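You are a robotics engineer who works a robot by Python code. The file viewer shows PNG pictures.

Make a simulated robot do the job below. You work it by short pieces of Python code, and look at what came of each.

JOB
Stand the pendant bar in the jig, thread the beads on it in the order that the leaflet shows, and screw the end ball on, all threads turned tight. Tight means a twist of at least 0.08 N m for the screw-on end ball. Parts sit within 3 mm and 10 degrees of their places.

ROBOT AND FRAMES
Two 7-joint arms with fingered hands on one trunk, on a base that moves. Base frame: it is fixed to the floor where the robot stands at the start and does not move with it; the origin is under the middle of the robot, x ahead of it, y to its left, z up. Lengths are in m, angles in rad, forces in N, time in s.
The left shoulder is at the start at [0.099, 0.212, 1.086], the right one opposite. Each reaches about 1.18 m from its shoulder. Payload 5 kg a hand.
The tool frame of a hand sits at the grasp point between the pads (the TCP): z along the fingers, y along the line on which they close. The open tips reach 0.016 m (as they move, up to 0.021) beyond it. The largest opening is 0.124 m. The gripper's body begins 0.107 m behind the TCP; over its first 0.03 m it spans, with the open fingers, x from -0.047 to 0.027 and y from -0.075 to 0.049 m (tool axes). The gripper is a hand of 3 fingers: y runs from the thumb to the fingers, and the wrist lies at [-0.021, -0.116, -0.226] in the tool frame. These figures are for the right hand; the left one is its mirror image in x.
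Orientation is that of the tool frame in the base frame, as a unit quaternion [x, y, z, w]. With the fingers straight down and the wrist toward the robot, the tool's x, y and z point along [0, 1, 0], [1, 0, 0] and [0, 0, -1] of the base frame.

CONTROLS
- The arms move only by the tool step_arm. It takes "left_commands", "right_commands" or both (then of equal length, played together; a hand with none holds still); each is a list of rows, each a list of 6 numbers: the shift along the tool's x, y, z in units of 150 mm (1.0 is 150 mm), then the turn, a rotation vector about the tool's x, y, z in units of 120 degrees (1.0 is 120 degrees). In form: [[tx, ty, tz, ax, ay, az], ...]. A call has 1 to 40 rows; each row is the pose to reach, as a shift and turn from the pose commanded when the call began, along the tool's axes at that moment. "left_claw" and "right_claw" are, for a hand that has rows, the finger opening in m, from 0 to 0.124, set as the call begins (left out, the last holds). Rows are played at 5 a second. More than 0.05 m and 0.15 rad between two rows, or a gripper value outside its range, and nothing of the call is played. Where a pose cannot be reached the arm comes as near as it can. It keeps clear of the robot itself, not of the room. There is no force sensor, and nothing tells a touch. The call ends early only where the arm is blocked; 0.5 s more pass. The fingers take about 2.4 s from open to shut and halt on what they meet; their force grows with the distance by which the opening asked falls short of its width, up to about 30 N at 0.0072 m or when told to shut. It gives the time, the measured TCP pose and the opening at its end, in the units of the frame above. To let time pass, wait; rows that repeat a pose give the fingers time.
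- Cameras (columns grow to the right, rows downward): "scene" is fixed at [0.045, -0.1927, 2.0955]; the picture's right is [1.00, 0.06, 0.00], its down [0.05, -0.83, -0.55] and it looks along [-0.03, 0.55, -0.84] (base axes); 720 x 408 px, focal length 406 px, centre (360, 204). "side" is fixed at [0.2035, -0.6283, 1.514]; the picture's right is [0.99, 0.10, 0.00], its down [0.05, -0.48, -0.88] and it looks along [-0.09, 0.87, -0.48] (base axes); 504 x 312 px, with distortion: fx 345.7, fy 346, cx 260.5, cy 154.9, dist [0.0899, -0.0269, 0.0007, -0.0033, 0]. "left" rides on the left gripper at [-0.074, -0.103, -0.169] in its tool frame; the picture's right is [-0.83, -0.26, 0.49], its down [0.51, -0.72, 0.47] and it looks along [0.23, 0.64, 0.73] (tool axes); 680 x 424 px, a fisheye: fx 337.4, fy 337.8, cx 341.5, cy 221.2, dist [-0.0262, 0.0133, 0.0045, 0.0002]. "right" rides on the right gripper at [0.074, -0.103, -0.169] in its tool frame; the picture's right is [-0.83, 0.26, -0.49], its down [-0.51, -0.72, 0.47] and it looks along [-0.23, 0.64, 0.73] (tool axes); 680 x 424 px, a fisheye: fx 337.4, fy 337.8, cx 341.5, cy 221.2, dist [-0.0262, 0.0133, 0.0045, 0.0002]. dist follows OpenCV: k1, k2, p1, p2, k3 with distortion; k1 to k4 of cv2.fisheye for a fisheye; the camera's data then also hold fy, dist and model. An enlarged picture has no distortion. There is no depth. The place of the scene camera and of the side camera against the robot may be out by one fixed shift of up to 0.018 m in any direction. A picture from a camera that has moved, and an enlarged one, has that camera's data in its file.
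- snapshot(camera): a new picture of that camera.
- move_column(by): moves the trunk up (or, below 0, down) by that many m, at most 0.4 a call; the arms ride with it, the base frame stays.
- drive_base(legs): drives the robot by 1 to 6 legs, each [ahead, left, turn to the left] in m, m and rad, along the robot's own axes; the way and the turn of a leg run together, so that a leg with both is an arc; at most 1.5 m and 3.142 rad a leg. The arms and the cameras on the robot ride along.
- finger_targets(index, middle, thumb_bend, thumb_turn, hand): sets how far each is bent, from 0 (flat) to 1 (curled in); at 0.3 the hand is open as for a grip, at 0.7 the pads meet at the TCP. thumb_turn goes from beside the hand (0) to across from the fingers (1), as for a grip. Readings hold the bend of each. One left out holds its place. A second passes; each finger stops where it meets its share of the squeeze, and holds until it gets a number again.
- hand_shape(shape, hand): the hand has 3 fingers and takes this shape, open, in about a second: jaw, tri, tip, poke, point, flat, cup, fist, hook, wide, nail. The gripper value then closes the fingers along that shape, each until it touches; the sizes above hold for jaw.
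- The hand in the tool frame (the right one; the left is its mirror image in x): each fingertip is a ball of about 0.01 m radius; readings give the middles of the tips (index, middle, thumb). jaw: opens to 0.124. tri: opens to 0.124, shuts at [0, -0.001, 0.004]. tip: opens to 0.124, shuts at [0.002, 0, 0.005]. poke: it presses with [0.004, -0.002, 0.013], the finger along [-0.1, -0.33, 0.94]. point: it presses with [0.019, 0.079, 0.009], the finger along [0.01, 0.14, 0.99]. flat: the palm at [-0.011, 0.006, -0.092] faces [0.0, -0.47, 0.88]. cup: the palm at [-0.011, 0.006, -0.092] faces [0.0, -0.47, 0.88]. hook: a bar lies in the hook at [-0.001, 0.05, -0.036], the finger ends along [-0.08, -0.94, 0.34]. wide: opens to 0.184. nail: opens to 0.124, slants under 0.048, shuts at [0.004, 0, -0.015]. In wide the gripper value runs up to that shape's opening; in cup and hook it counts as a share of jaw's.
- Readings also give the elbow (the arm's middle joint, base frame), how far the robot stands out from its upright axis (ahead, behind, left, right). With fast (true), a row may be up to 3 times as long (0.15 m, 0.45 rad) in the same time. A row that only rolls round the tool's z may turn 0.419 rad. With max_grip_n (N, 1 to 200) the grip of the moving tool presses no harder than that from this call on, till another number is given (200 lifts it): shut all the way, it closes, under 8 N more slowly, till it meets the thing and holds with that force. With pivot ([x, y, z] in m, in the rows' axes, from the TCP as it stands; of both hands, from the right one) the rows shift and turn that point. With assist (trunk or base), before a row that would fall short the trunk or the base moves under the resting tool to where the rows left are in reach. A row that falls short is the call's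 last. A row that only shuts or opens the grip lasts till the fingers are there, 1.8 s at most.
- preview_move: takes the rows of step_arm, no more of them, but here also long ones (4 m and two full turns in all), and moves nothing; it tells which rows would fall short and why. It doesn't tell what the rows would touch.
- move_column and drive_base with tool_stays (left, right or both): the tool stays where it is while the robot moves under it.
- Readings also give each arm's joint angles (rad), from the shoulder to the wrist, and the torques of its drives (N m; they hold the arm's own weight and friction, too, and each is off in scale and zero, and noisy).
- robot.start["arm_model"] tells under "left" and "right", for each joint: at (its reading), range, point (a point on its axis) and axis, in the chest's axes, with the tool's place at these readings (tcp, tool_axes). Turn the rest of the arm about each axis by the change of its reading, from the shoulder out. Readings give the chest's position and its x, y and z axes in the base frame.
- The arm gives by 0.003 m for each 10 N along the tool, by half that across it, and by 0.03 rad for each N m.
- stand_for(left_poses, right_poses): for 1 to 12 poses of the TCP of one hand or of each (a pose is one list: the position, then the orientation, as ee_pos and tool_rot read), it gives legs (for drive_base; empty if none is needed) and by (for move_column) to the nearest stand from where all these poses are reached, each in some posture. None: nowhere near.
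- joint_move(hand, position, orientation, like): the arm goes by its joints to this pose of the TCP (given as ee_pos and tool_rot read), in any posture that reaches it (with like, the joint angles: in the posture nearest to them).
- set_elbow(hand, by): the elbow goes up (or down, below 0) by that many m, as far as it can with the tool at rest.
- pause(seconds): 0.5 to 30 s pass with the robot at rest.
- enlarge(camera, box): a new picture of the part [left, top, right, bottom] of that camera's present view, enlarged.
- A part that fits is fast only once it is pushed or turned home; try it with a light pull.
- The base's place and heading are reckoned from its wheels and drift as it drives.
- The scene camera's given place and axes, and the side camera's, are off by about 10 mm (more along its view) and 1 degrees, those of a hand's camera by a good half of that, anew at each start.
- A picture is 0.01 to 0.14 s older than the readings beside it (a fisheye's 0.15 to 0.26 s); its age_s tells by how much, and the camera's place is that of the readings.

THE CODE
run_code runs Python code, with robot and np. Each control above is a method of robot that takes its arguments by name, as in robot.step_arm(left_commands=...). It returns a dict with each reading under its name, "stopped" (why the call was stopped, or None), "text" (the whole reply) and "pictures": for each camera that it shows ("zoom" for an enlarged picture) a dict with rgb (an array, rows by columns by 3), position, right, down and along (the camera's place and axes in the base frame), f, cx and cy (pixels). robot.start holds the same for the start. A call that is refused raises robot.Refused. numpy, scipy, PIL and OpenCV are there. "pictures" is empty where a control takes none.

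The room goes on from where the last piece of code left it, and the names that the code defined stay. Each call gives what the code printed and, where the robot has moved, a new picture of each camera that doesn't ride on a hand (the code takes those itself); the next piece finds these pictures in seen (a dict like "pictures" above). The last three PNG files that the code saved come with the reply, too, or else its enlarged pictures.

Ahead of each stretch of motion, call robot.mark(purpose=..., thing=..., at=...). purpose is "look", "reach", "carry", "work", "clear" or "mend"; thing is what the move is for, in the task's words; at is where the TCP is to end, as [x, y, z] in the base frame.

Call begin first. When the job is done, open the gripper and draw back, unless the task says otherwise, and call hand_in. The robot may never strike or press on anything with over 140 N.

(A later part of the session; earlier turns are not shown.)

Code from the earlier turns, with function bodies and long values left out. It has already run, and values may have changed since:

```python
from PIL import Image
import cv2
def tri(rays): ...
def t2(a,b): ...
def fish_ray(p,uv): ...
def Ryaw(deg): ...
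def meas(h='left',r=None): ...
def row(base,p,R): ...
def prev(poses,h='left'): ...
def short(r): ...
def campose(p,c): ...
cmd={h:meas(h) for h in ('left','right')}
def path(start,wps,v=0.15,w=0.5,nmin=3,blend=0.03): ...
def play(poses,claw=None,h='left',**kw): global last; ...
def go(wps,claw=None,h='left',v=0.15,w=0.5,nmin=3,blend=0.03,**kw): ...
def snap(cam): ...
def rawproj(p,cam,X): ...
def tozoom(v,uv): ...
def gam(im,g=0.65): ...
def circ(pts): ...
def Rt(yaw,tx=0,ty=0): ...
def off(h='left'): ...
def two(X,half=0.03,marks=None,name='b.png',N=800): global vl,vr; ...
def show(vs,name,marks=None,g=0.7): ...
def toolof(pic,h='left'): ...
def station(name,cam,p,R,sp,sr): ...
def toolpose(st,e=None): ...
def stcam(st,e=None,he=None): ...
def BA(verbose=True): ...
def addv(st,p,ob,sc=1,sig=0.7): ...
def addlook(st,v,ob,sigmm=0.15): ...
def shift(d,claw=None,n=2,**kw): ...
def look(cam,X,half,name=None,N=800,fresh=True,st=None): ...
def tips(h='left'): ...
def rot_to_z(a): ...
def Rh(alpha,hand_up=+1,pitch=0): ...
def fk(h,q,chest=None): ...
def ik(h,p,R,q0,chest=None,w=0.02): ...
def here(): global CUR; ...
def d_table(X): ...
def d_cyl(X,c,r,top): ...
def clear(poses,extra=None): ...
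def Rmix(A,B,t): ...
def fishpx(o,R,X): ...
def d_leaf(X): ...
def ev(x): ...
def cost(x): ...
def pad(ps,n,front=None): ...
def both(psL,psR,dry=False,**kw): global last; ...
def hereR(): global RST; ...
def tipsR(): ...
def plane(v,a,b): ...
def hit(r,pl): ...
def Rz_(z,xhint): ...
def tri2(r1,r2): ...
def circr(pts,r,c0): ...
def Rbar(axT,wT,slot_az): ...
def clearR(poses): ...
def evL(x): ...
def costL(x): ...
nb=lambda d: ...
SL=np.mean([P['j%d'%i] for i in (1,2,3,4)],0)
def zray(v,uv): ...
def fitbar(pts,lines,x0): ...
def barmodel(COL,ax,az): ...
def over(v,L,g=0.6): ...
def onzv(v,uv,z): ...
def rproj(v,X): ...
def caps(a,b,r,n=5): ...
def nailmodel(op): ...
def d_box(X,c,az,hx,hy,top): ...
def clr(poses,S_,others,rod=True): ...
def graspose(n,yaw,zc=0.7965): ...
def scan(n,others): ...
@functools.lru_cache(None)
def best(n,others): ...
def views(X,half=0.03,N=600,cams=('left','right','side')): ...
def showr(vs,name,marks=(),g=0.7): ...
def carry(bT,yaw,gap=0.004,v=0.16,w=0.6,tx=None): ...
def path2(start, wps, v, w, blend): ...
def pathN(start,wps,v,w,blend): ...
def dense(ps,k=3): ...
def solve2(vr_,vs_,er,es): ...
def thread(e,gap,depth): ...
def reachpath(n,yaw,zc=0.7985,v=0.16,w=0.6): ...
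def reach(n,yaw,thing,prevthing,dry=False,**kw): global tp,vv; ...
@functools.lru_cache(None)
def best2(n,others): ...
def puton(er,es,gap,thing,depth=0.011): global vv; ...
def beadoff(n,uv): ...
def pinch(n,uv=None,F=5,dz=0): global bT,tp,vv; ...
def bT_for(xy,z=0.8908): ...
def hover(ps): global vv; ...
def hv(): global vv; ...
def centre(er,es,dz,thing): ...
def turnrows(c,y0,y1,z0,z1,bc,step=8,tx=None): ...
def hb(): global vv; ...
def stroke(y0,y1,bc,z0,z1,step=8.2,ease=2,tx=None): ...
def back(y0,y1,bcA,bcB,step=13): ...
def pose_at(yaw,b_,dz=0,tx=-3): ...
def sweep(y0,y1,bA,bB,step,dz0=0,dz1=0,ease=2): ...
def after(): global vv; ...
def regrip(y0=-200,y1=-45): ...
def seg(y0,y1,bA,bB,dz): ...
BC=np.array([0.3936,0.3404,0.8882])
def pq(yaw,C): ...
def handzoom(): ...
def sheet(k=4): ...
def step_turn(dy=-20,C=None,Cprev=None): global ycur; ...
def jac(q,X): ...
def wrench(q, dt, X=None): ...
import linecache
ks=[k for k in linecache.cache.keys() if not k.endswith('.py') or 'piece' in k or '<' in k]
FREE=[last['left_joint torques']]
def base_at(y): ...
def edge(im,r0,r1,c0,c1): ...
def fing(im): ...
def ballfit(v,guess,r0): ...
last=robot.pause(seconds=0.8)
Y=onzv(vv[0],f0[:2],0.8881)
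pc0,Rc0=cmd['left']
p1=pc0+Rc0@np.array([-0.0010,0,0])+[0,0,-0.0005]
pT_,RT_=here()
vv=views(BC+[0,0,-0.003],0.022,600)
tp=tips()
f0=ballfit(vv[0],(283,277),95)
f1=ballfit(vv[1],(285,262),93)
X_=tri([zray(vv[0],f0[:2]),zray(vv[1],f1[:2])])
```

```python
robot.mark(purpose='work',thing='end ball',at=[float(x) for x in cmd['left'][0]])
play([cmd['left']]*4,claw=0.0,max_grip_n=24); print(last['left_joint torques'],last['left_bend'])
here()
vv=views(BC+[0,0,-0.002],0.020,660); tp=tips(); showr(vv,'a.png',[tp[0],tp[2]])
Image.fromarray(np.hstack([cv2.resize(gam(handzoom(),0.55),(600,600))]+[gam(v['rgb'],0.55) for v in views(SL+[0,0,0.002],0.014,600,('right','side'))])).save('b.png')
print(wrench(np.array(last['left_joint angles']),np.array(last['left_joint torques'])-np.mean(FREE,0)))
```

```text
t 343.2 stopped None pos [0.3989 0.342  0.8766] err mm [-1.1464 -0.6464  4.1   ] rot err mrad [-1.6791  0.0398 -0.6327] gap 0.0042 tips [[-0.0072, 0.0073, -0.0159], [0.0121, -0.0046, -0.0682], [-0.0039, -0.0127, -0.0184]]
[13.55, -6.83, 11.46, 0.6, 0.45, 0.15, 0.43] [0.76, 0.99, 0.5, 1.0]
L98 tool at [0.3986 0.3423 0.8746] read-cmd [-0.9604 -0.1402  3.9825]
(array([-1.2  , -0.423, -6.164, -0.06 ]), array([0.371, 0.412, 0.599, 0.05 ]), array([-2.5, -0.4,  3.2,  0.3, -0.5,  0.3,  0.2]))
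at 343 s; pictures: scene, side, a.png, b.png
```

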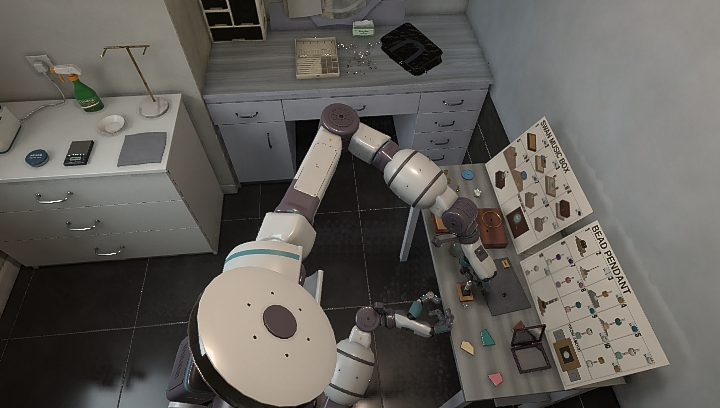

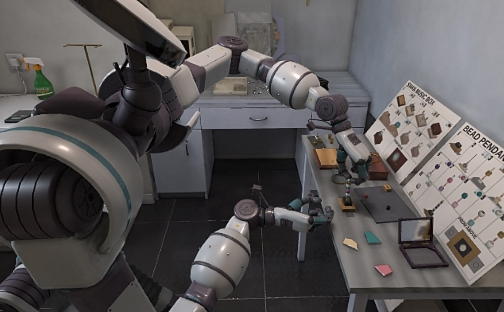

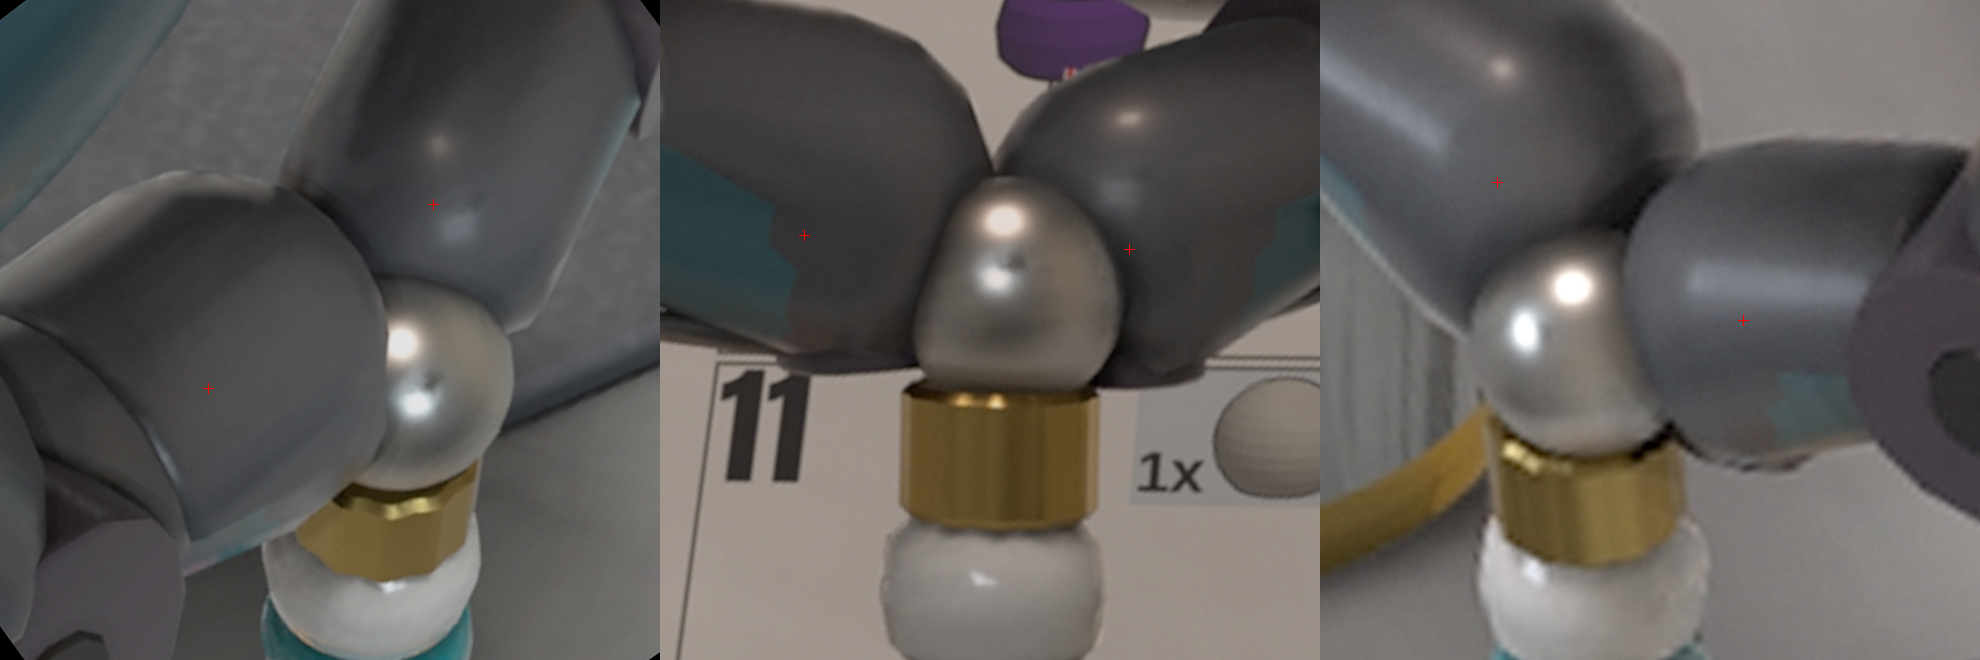

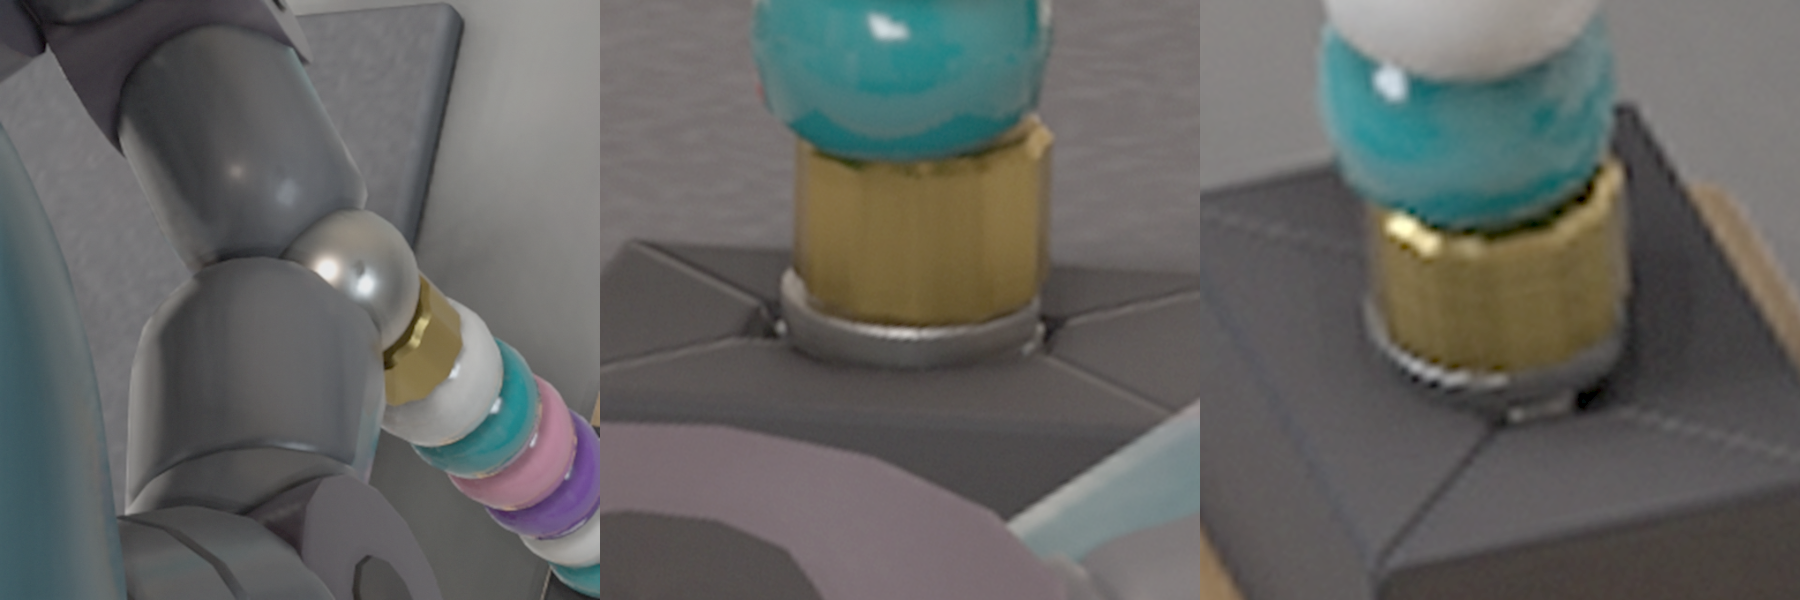

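```python
pT_,RT_=toolpose(CUR)
f0=ballfit(vv[0],(400,378),115); print(f0)
X_=tri([zray(vv[0],(398,380)),zray(vv[2],(262,342))]); print(X_,RT_.T@(X_-pT_)*1000)
X2=tri([zray(vv[1],(352,292)),zray(vv[2],(262,342))]); print(X2,RT_.T@(X2-pT_)*1000)
v3=views(X_+[0,0,0.002],0.016,900,('right','side')); showr(v3,'a.png',[],g=0.45)
v4=views(X_+[0,0,0.01],0.045,900,('left','right')); showr(v4,'b.png',[],g=0.55)
```

```text
[402.3663 383.     110.3489]
[0.3885 0.3377 0.8873] [-10.3946  -2.9252 -12.855 ]
[0.3886 0.3371 0.8885] [-10.747   -2.2915 -14.043 ]
at 343 s; pictures: a.png, b.png
```

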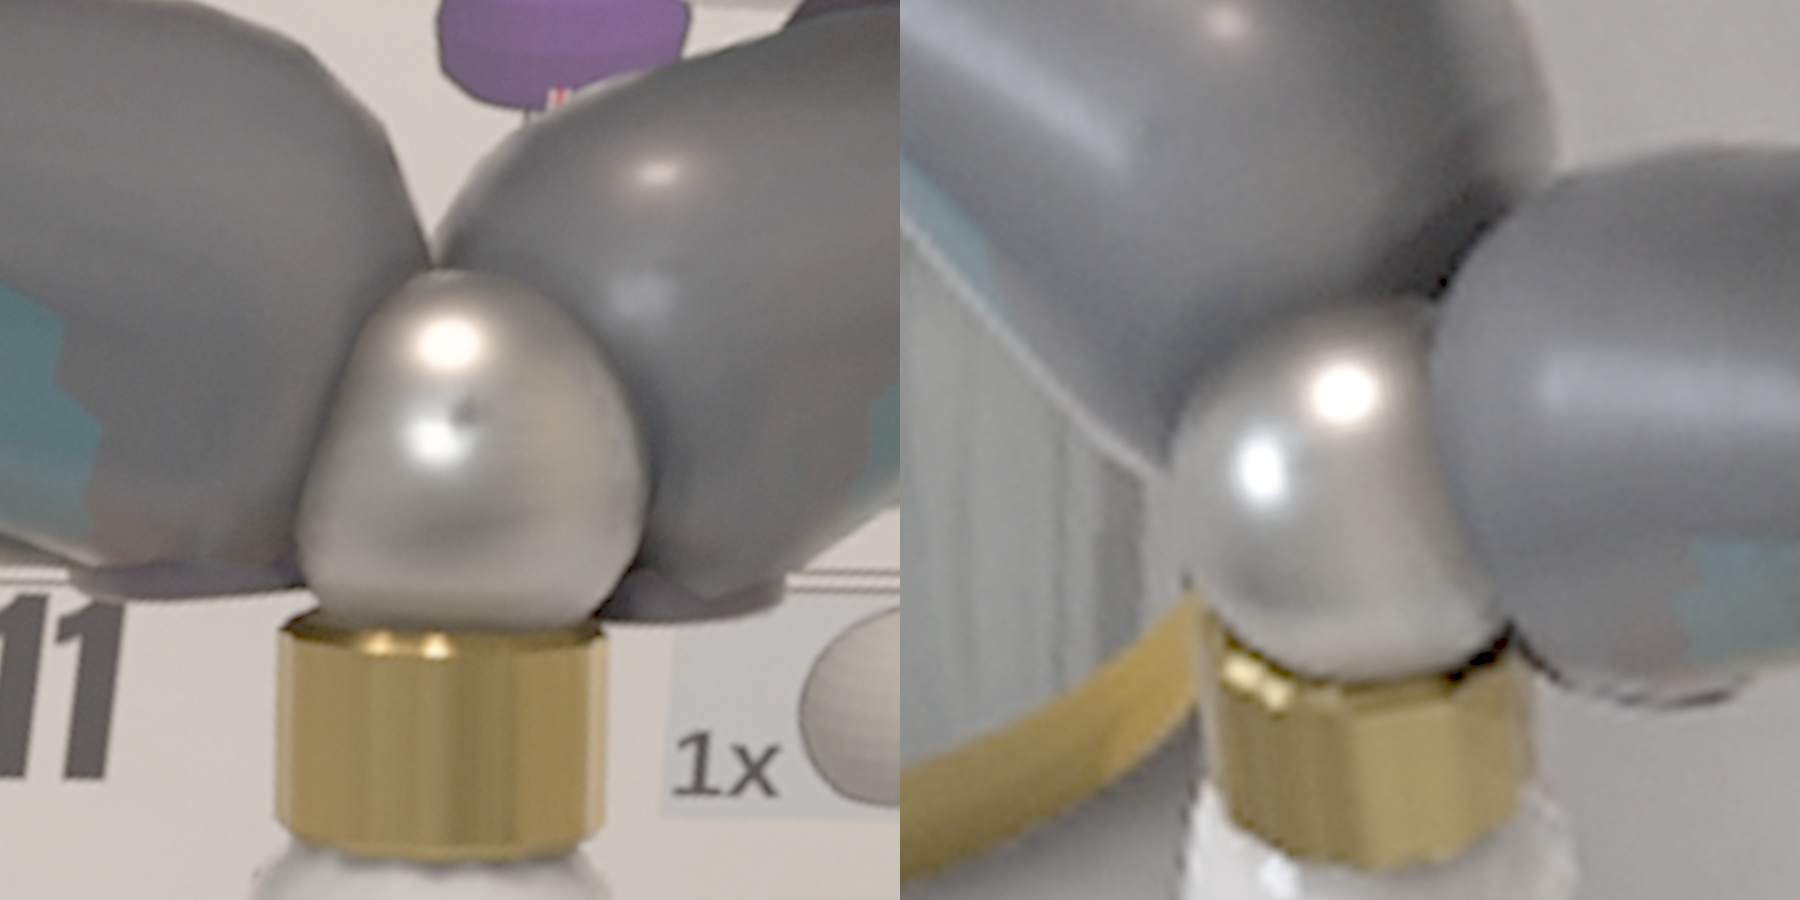

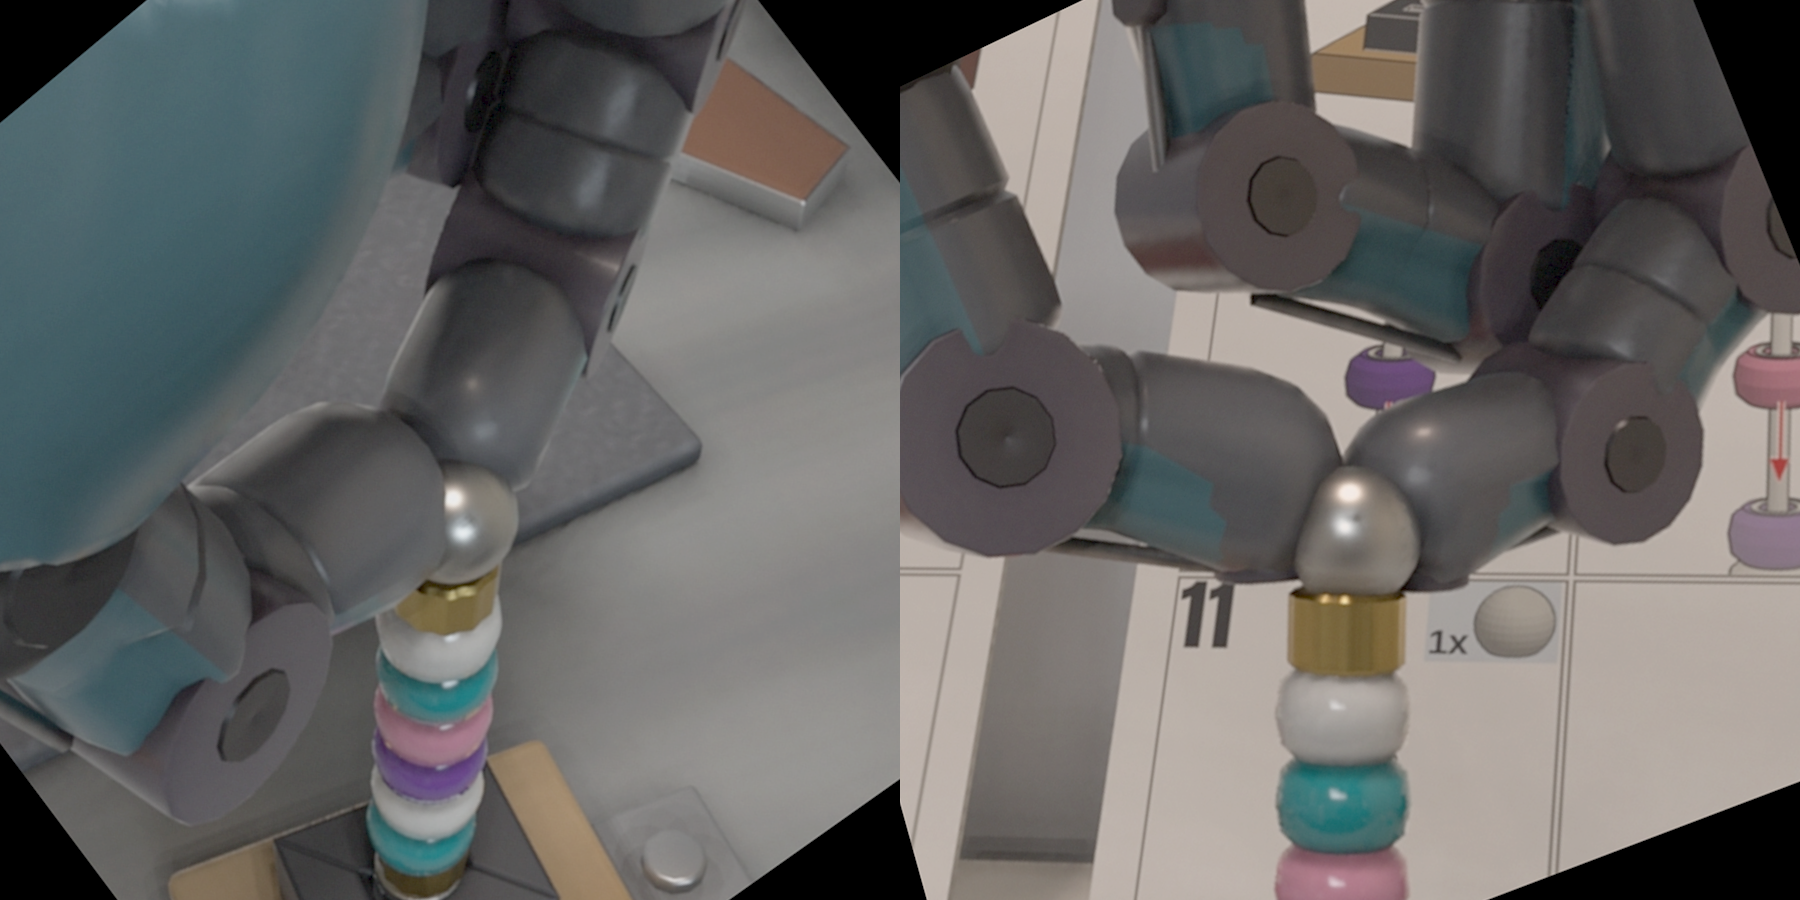

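```python
import re
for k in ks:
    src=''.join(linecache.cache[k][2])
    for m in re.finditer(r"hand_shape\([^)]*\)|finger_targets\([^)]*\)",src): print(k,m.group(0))
print(last['text'])
print([k for k in robot.start.keys()])
print(robot.start['left_fingertips'],robot.start['left_bend'])
```

```text
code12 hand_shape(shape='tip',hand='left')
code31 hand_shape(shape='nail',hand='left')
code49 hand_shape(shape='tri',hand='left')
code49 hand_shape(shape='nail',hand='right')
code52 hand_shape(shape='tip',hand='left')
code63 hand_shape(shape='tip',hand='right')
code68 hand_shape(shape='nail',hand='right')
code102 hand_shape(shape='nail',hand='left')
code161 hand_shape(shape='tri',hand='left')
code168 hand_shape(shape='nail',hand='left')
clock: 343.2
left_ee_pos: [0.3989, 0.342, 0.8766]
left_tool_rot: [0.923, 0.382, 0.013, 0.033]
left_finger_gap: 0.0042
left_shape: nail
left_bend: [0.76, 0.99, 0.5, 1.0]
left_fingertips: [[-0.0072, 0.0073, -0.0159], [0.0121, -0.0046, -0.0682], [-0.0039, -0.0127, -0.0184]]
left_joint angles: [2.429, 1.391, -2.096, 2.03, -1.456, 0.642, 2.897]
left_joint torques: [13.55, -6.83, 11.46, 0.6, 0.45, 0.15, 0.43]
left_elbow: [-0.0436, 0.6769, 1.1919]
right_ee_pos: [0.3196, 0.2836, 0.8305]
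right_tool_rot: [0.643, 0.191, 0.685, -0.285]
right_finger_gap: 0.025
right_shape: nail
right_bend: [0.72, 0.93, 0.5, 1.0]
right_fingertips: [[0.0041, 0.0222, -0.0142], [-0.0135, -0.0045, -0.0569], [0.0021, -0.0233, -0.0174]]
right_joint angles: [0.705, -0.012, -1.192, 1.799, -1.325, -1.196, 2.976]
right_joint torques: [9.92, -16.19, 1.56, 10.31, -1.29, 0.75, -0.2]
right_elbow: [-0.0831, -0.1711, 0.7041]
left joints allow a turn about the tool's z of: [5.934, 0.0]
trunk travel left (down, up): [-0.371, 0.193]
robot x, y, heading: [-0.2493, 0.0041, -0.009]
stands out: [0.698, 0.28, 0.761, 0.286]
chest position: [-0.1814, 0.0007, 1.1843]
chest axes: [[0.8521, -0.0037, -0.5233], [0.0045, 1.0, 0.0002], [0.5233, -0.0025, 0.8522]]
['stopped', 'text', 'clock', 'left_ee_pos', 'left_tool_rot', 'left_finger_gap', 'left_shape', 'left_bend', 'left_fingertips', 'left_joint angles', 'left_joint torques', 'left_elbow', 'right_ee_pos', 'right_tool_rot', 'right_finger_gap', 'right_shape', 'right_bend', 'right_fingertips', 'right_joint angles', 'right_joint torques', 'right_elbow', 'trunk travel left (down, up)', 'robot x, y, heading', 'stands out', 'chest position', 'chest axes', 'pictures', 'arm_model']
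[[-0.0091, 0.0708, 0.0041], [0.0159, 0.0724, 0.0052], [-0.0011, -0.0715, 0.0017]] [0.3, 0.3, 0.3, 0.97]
at 343 s; pictures: none, as the robot has not moved
```

```python
H0=handzoom(); S_=[last['left_joint torques']]; Hs=[H0]
for k in range(2):
    last=robot.pause(seconds=0.5); S_.append(last['left_joint torques']); Hs.append(handzoom()); print(last['clock'],last['left_fingertips'],S_[-1],(meas()[0]-cmd['left'][0])*1000)
q=np.array(last['left_joint angles'])
print(FREE)
print(wrench(q,np.mean(S_,0)-np.mean(FREE,0)))
Image.fromarray(np.hstack([gam(h,0.55) for h in Hs])).save('a.png')
```

```text
343.8 [[-0.0057, 0.0085, -0.0152], [0.0119, -0.0048, -0.0629], [-0.0032, -0.0132, -0.0184]] [14.36, -6.34, 12.71, 1.15, 0.39, -0.06, 0.57] [-0.9464 -0.0464  2.1   ]
344.3 [[-0.0057, 0.0085, -0.0152], [0.0119, -0.0048, -0.0629], [-0.0032, -0.0132, -0.0184]] [14.18, -7.09, 12.48, 0.77, 0.48, -0.03, 0.56] [-0.8464 -0.1464  2.3   ]
[[16.78, -7.95, 16.14, 0.22, 0.5, -0.8, 0.58], [16.2, -7.19, 15.72, 0.23, 0.5, -0.72, 0.55], [16.34, -6.72, 16.57, 0.14, 0.6, -0.75, 0.54]]
(array([-1.13 , -0.294, -5.169,  0.031]), array([0.371, 0.413, 0.6  , 0.05 ]), array([-2.3, -0.4,  2.6, -0.8,  0.3,  0.2, -0.1]))
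at 344 s; pictures: scene, side
```

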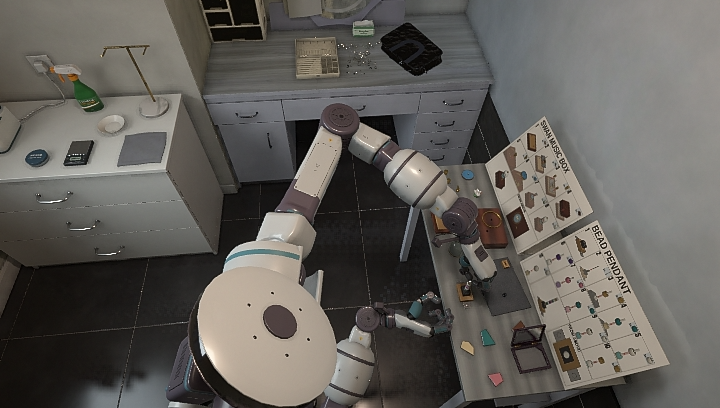

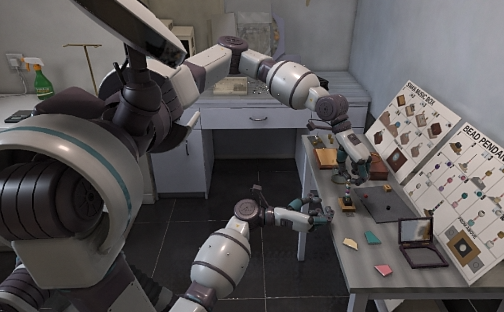

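```python
Image.fromarray(np.hstack([cv2.resize(gam(h,0.55),(640,640)) for h in Hs])).save('a.png')
for h in Hs: print(ballfit({'rgb':h},(400,318),85))
vv=views(BC+[-0.003,-0.002,-0.002],0.020,640,('right','side')); showr(vv,'b.png',[])
```

```text
[398.9339 316.2423  76.6294]
[395.346  313.8304  90.1888]
[399.1298 310.4865  89.2816]
at 344 s; pictures: a.png, b.png
```

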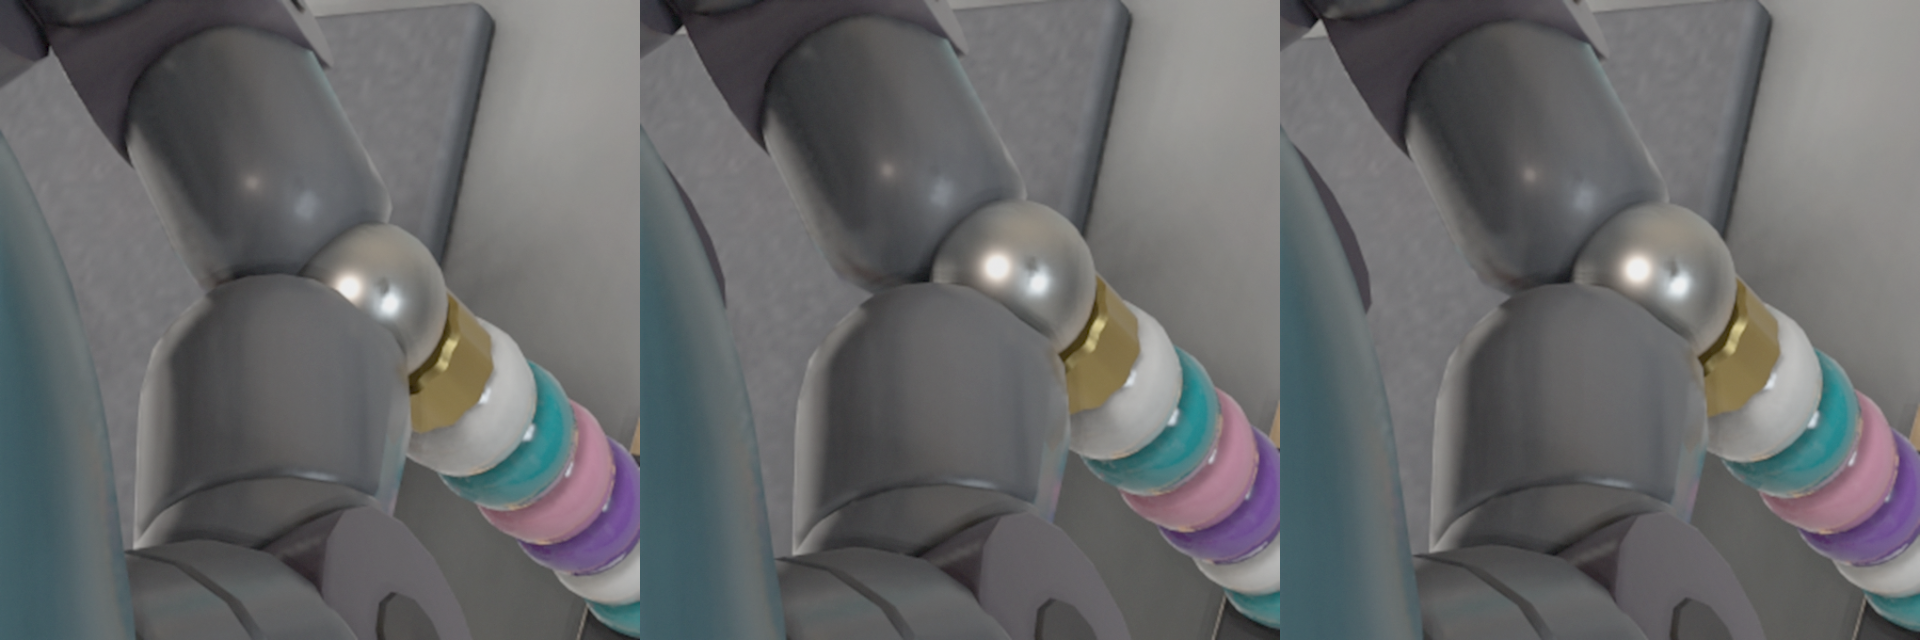

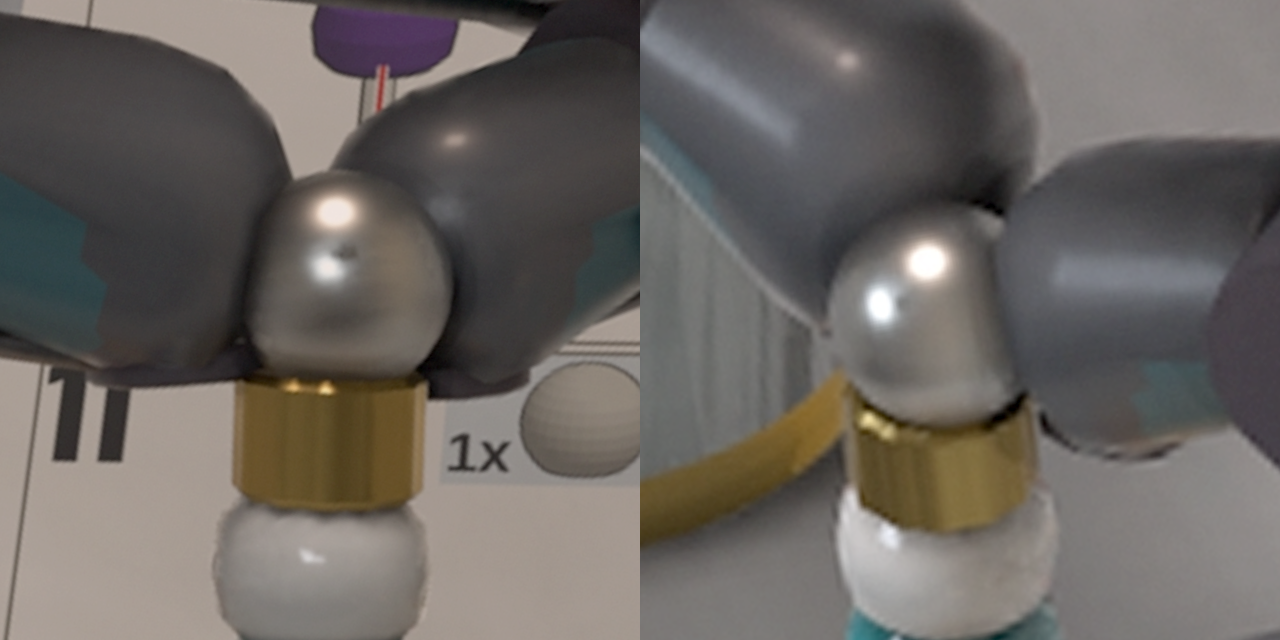

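```python
Rn=Rt(-45,-3); pn=cmd['left'][0]+cmd['left'][1]@np.array([-0.0041,-0.0014,-0.0149])-Rn@np.array([-0.002,0,0.0065]); print(pn)
T_=[pn+Rn@np.array(t) for t in ([-0.009,0.081,0.014],[0,-0.083,0.012])]; print(T_)
vv=views(BC+[0,0,-0.02],0.17,800,('side','scene')); showr(vv,'a.png',T_)
vv=views(BC+[0,0,-0.02],0.13,800,('left','right')); showr(vv,'b.png',T_)
```

```text
[0.3966 0.3431 0.8938]
[array([0.4479, 0.279 , 0.884 ]), array([0.3384, 0.4013, 0.8774])]
at 344 s; pictures: a.png, b.png
```

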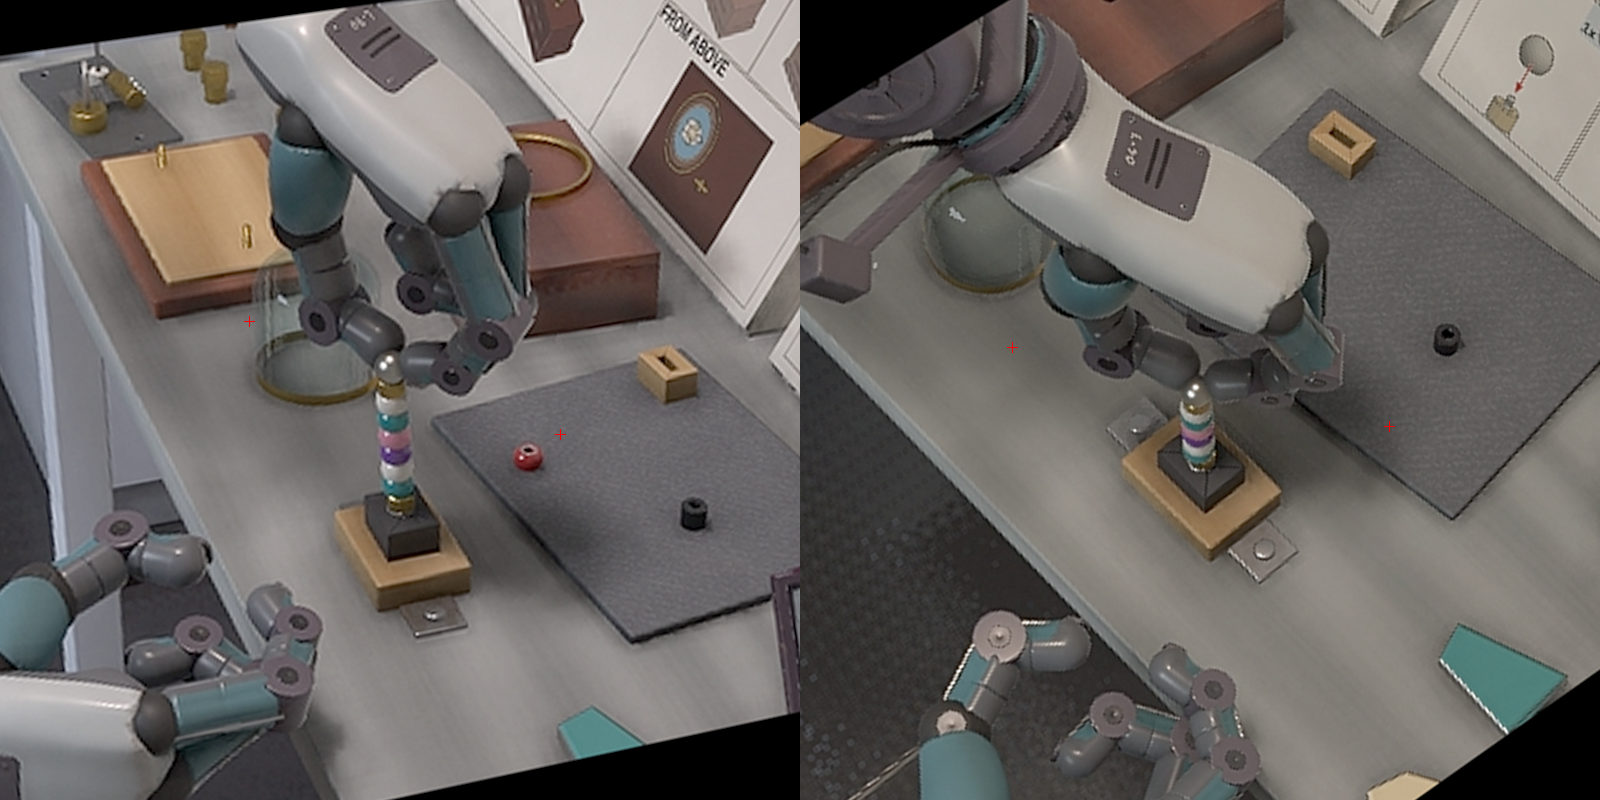

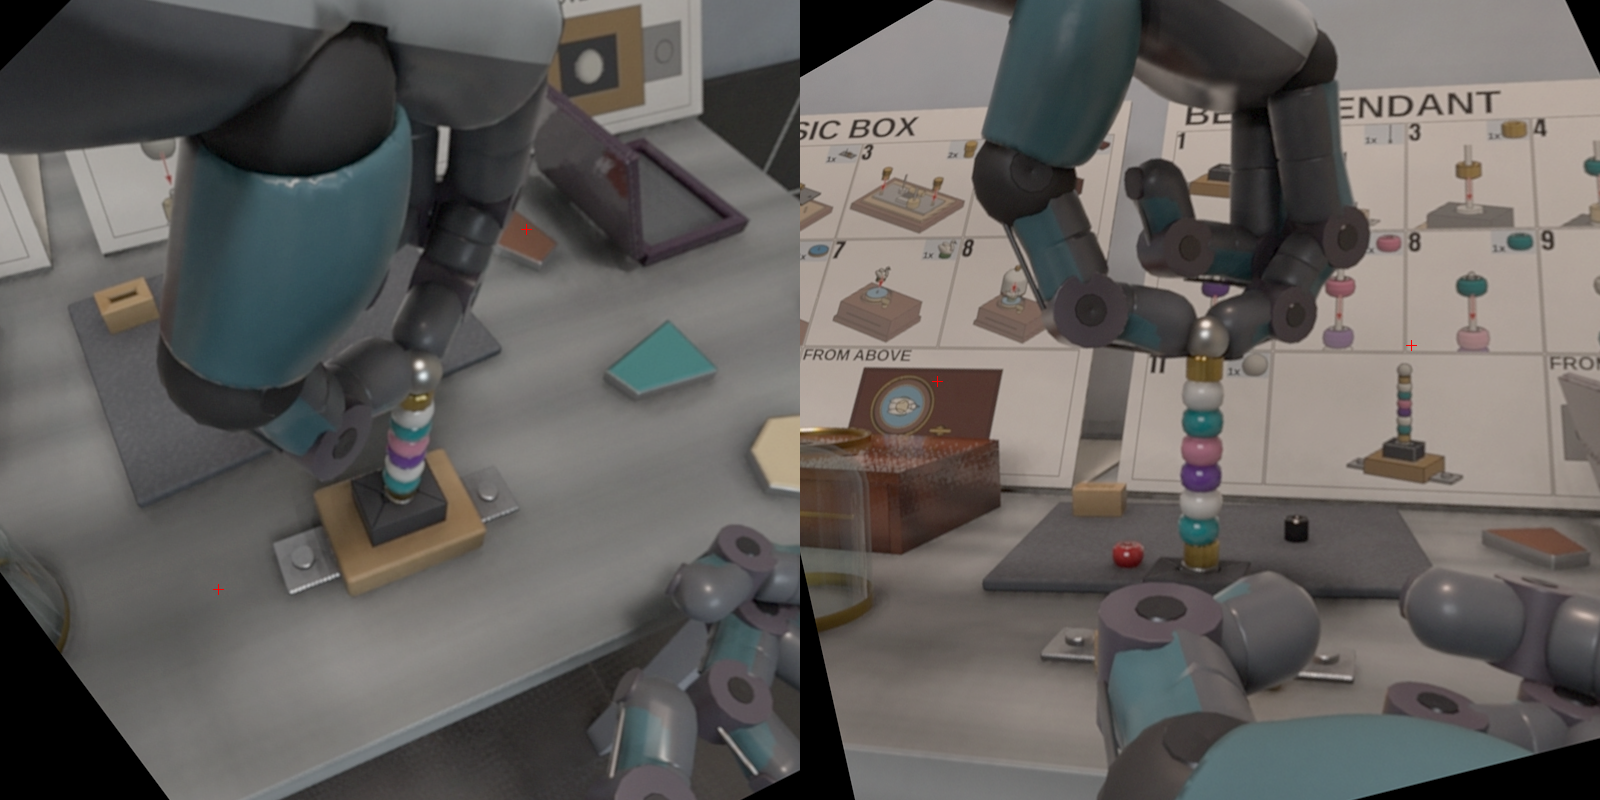

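```python
pc0,Rc0=cmd['left']
robot.mark(purpose='mend',thing='end ball',at=[float(x) for x in pn])
ps=[(pc0,Rc0)]*2+[(pc0+(pn-pc0)*t,Rt(-45,-4+t)) for t in (0.05,0.25,0.55,0.85,1.0)]
play(ps,claw=0.034)
last=robot.hand_shape(shape='tip',hand='left'); print(last['left_fingertips'],last['left_finger_gap'])
play([cmd['left']],claw=0.026); print(last['left_joint torques'],last['left_bend'])
pT_,RT_=here()
vv=views(BC+[0,0,0.002],0.032,640); tp=tips(); showr(vv,'a.png',[tp[0],tp[2]])
```

```text
t 347.2 stopped None pos [0.3961 0.3426 0.8935] err mm [-0.4985 -0.5246 -0.2571] rot err mrad [-5.1807 -2.1394 -1.4114] gap 0.0345 tips [[-0.0036, 0.0264, -0.0146], [0.0114, -0.005, -0.057], [-0.0032, -0.0284, -0.0166]]
[[-0.0014, 0.0702, 0.0037], [0.0114, -0.005, -0.057], [-0.0018, -0.0702, 0.0024]] 0.1183
t 350.6 stopped None pos [0.3956 0.3427 0.8933] err mm [-0.9985 -0.4246 -0.4571] rot err mrad [-5.1807 -2.1394 -1.4114] gap 0.0238 tips [[-0.0022, 0.018, 0.0037], [0.013, -0.0055, -0.0576], [-0.0003, -0.02, 0.003]]
[15.94, -7.38, 16.18, 0.04, 0.55, -0.84, 0.59] [0.65, 0.94, 0.63, 1.0]
L99 tool at [0.3947 0.3425 0.894 ] read-cmd [-1.7236 -0.8348  0.0976]
at 351 s; pictures: scene, side, a.png
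```

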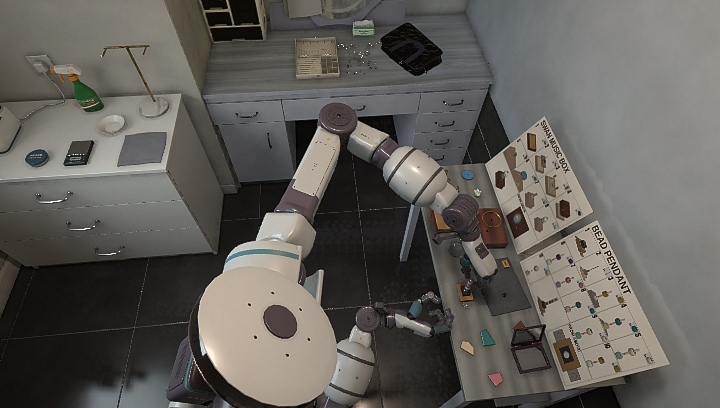

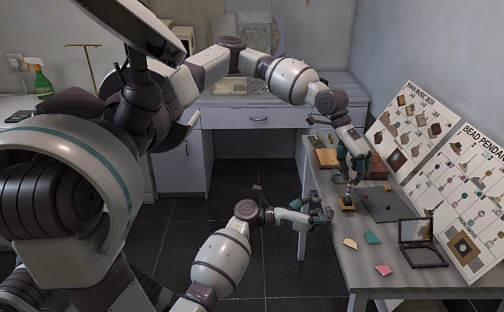

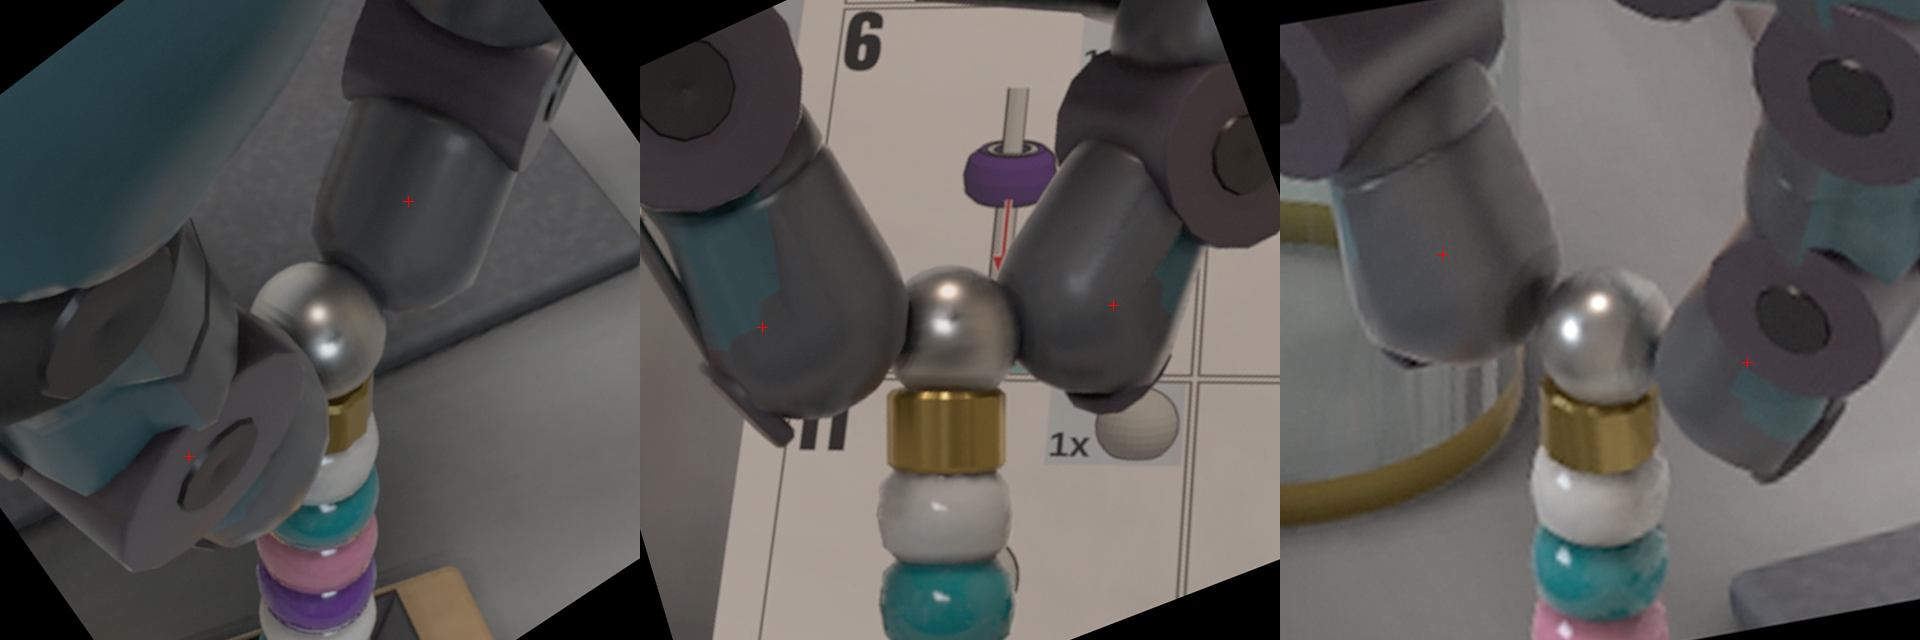

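```python
last=robot.pause(seconds=0.5); print(last['clock'],last['left_fingertips'],last['left_finger_gap'],last['left_bend'],last['left_joint torques'])
pT_,RT_=here()
vv=views(BC+[0,0,0.002],0.032,640); tp=tips(); showr(vv,'a.png',[tp[0],tp[2]])
```

```text
351.1 [[-0.0025, 0.0227, 0.0043], [0.0127, -0.0051, -0.0572], [0.0001, -0.0238, 0.003]] 0.0265 [0.61, 0.93, 0.62, 1.0] [16.3, -7.22, 15.87, 0.48, 0.52, -0.78, 0.55]
L100 tool at [0.3947 0.3425 0.894 ] read-cmd [-1.7205 -0.8403  0.101 ]
at 351 s; pictures: scene, side, a.png
```

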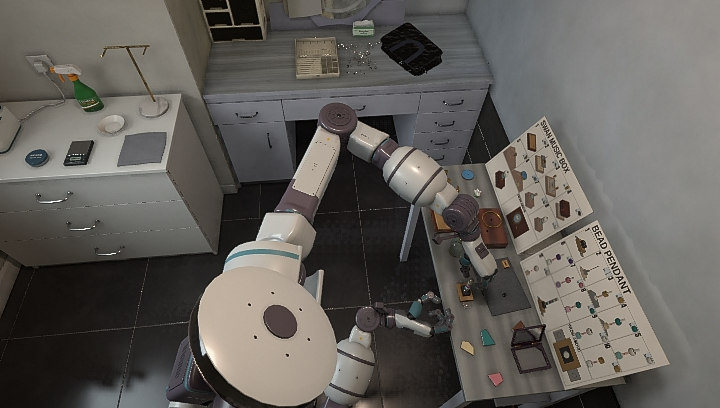

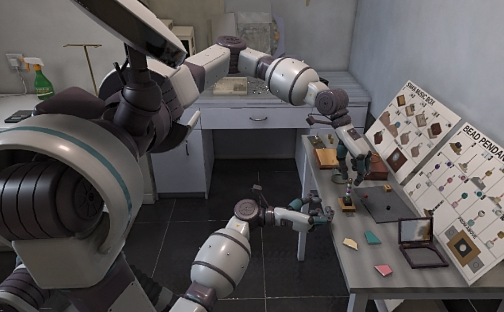

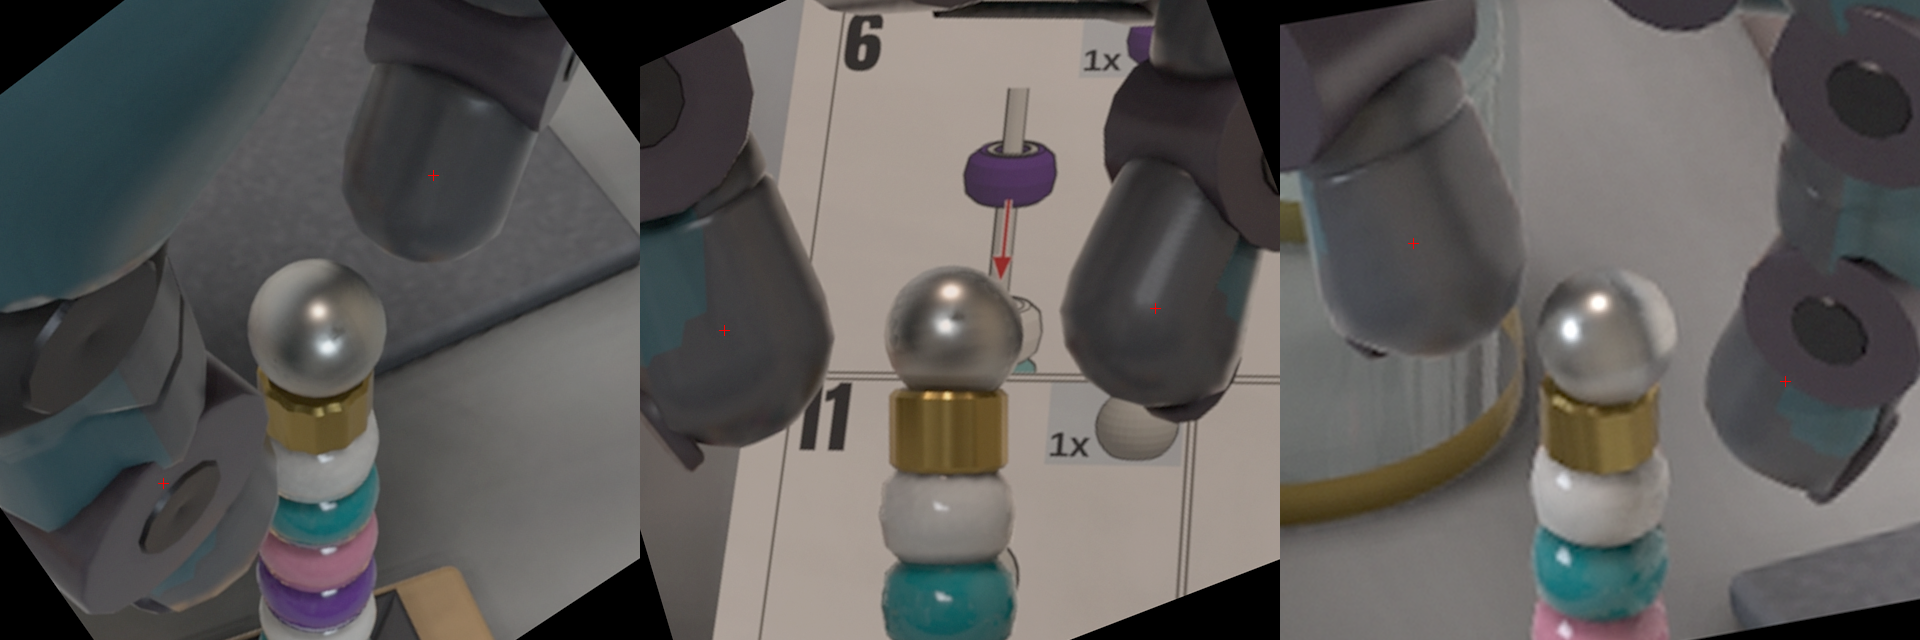

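```python
from scipy.ndimage import map_coordinates as mc
from scipy.optimize import least_squares
def arcfit(v,guess,r0,a0,a1,win=12,fixr=None):
    g=cv2.GaussianBlur(gam(v['rgb'],0.6).astype(float),(0,0),1.2)
    P=[]
    for a in np.radians(np.arange(a0,a1+1,4)):
        rr=np.arange(r0-win,r0+win,0.5); s=np.array([mc(g[...,c],[guess[1]+rr*np.sin(a),guess[0]+rr*np.cos(a)],order=1) for c in range(3)])
        k=np.argmax(np.linalg.norm(np.gradient(s,axis=1),axis=0)); P.append([guess[0]+rr[k]*np.cos(a),guess[1]+rr[k]*np.sin(a)])
    P=np.array(P)
    if fixr: s=least_squares(lambda x:np.hypot(*(P-x[:2]).T)-fixr,[*guess],loss='cauchy',f_scale=1.0); return np.r_[s.x,fixr]
    return least_squares(lambda x:np.hypot(*(P-x[:2]).T)-x[2],[*guess,r0],loss='cauchy',f_scale=1.0).x
v5=views(BC+[0,0,0.002],0.040,800)
off=80
F={'ball':[arcfit(v5[0],(318+off,328+off),68,-200,20),arcfit(v5[1],(314+off,333+off),67,-200,20),arcfit(v5[2],(327+off,336+off),68,-200,20)],
   'index':[arcfit(v5[0],(431+off,174+off),88,20,185),arcfit(v5[1],(513+off,315+off),92,95,200),arcfit(v5[2],(518+off,388+off),92,120,195)],
   'thumb':[arcfit(v5[0],(172+off,500+off),105,-10,70),arcfit(v5[1],(85+off,335+off),108,-15,100),arcfit(v5[2],(140+off,252+off),103,-15,170)]}
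ims=[np.ascontiguousarray(gam(v['rgb'],0.6)) for v in v5]
for n,fs in F.items():
    print(n,np.round(fs,1).tolist())
    for im,f in zip(ims,fs): cv2.circle(im,(int(round(f[0])),int(round(f[1]))),int(round(f[2])),(255,0,0),1)
Image.fromarray(cv2.resize(np.hstack(ims),(1920,640),interpolation=cv2.INTER_AREA)).save('a.png')
for n,fs in F.items():
    for S in ((0,1,2),(0,1),(1,2),(0,2)):
        X=tri([zray(v5[i],fs[i][:2]) for i in S]); print(n,S,X,RT_.T@(X-pT_)*1000)
```

```text
ball [[396.4, 408.0, 69.3], [393.5, 414.4, 68.9], [404.8, 415.4, 69.4]]
index [[507.4, 256.6, 84.7], [590.2, 395.4, 88.7], [599.5, 465.9, 96.1]]
thumb [[236.5, 569.4, 120.8], [165.3, 419.3, 106.7], [217.8, 332.7, 105.8]]
ball (0, 1, 2) [0.394  0.3408 0.8885] [-1.6465  0.3236  5.5229]
ball (0, 1) [0.3936 0.3409 0.8888] [-1.8595  0.0131  5.1438]
ball (1, 2) [0.3941 0.341  0.8884] [-1.4461  0.2471  5.5931]
ball (0, 2) [0.3942 0.3406 0.8882] [-1.6873  0.5686  5.7923]
index (0, 1, 2) [0.4104 0.325  0.89  ] [-1.208  23.1261  5.3017]
index (0, 1) [0.4098 0.3251 0.8903] [-1.6449 22.6703  5.0143]
index (1, 2) [0.4107 0.3253 0.89  ] [-0.8026 23.1632  5.3165]
index (0, 2) [0.4105 0.3248 0.8898] [-1.2645 23.3191  5.4751]
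thumb (0, 1, 2) [0.3786 0.3596 0.8884] [  0.7218 -23.8218   4.1808]
thumb (0, 1) [0.3785 0.3597 0.8886] [  0.7045 -23.8956   4.0217]
thumb (1, 2) [0.3785 0.3592 0.8886] [  0.3776 -23.6021   4.0255]
thumb (0, 2) [0.3787 0.3599 0.888 ] [  0.9923 -23.9958   4.5799]
at 351 s; pictures: a.png
```

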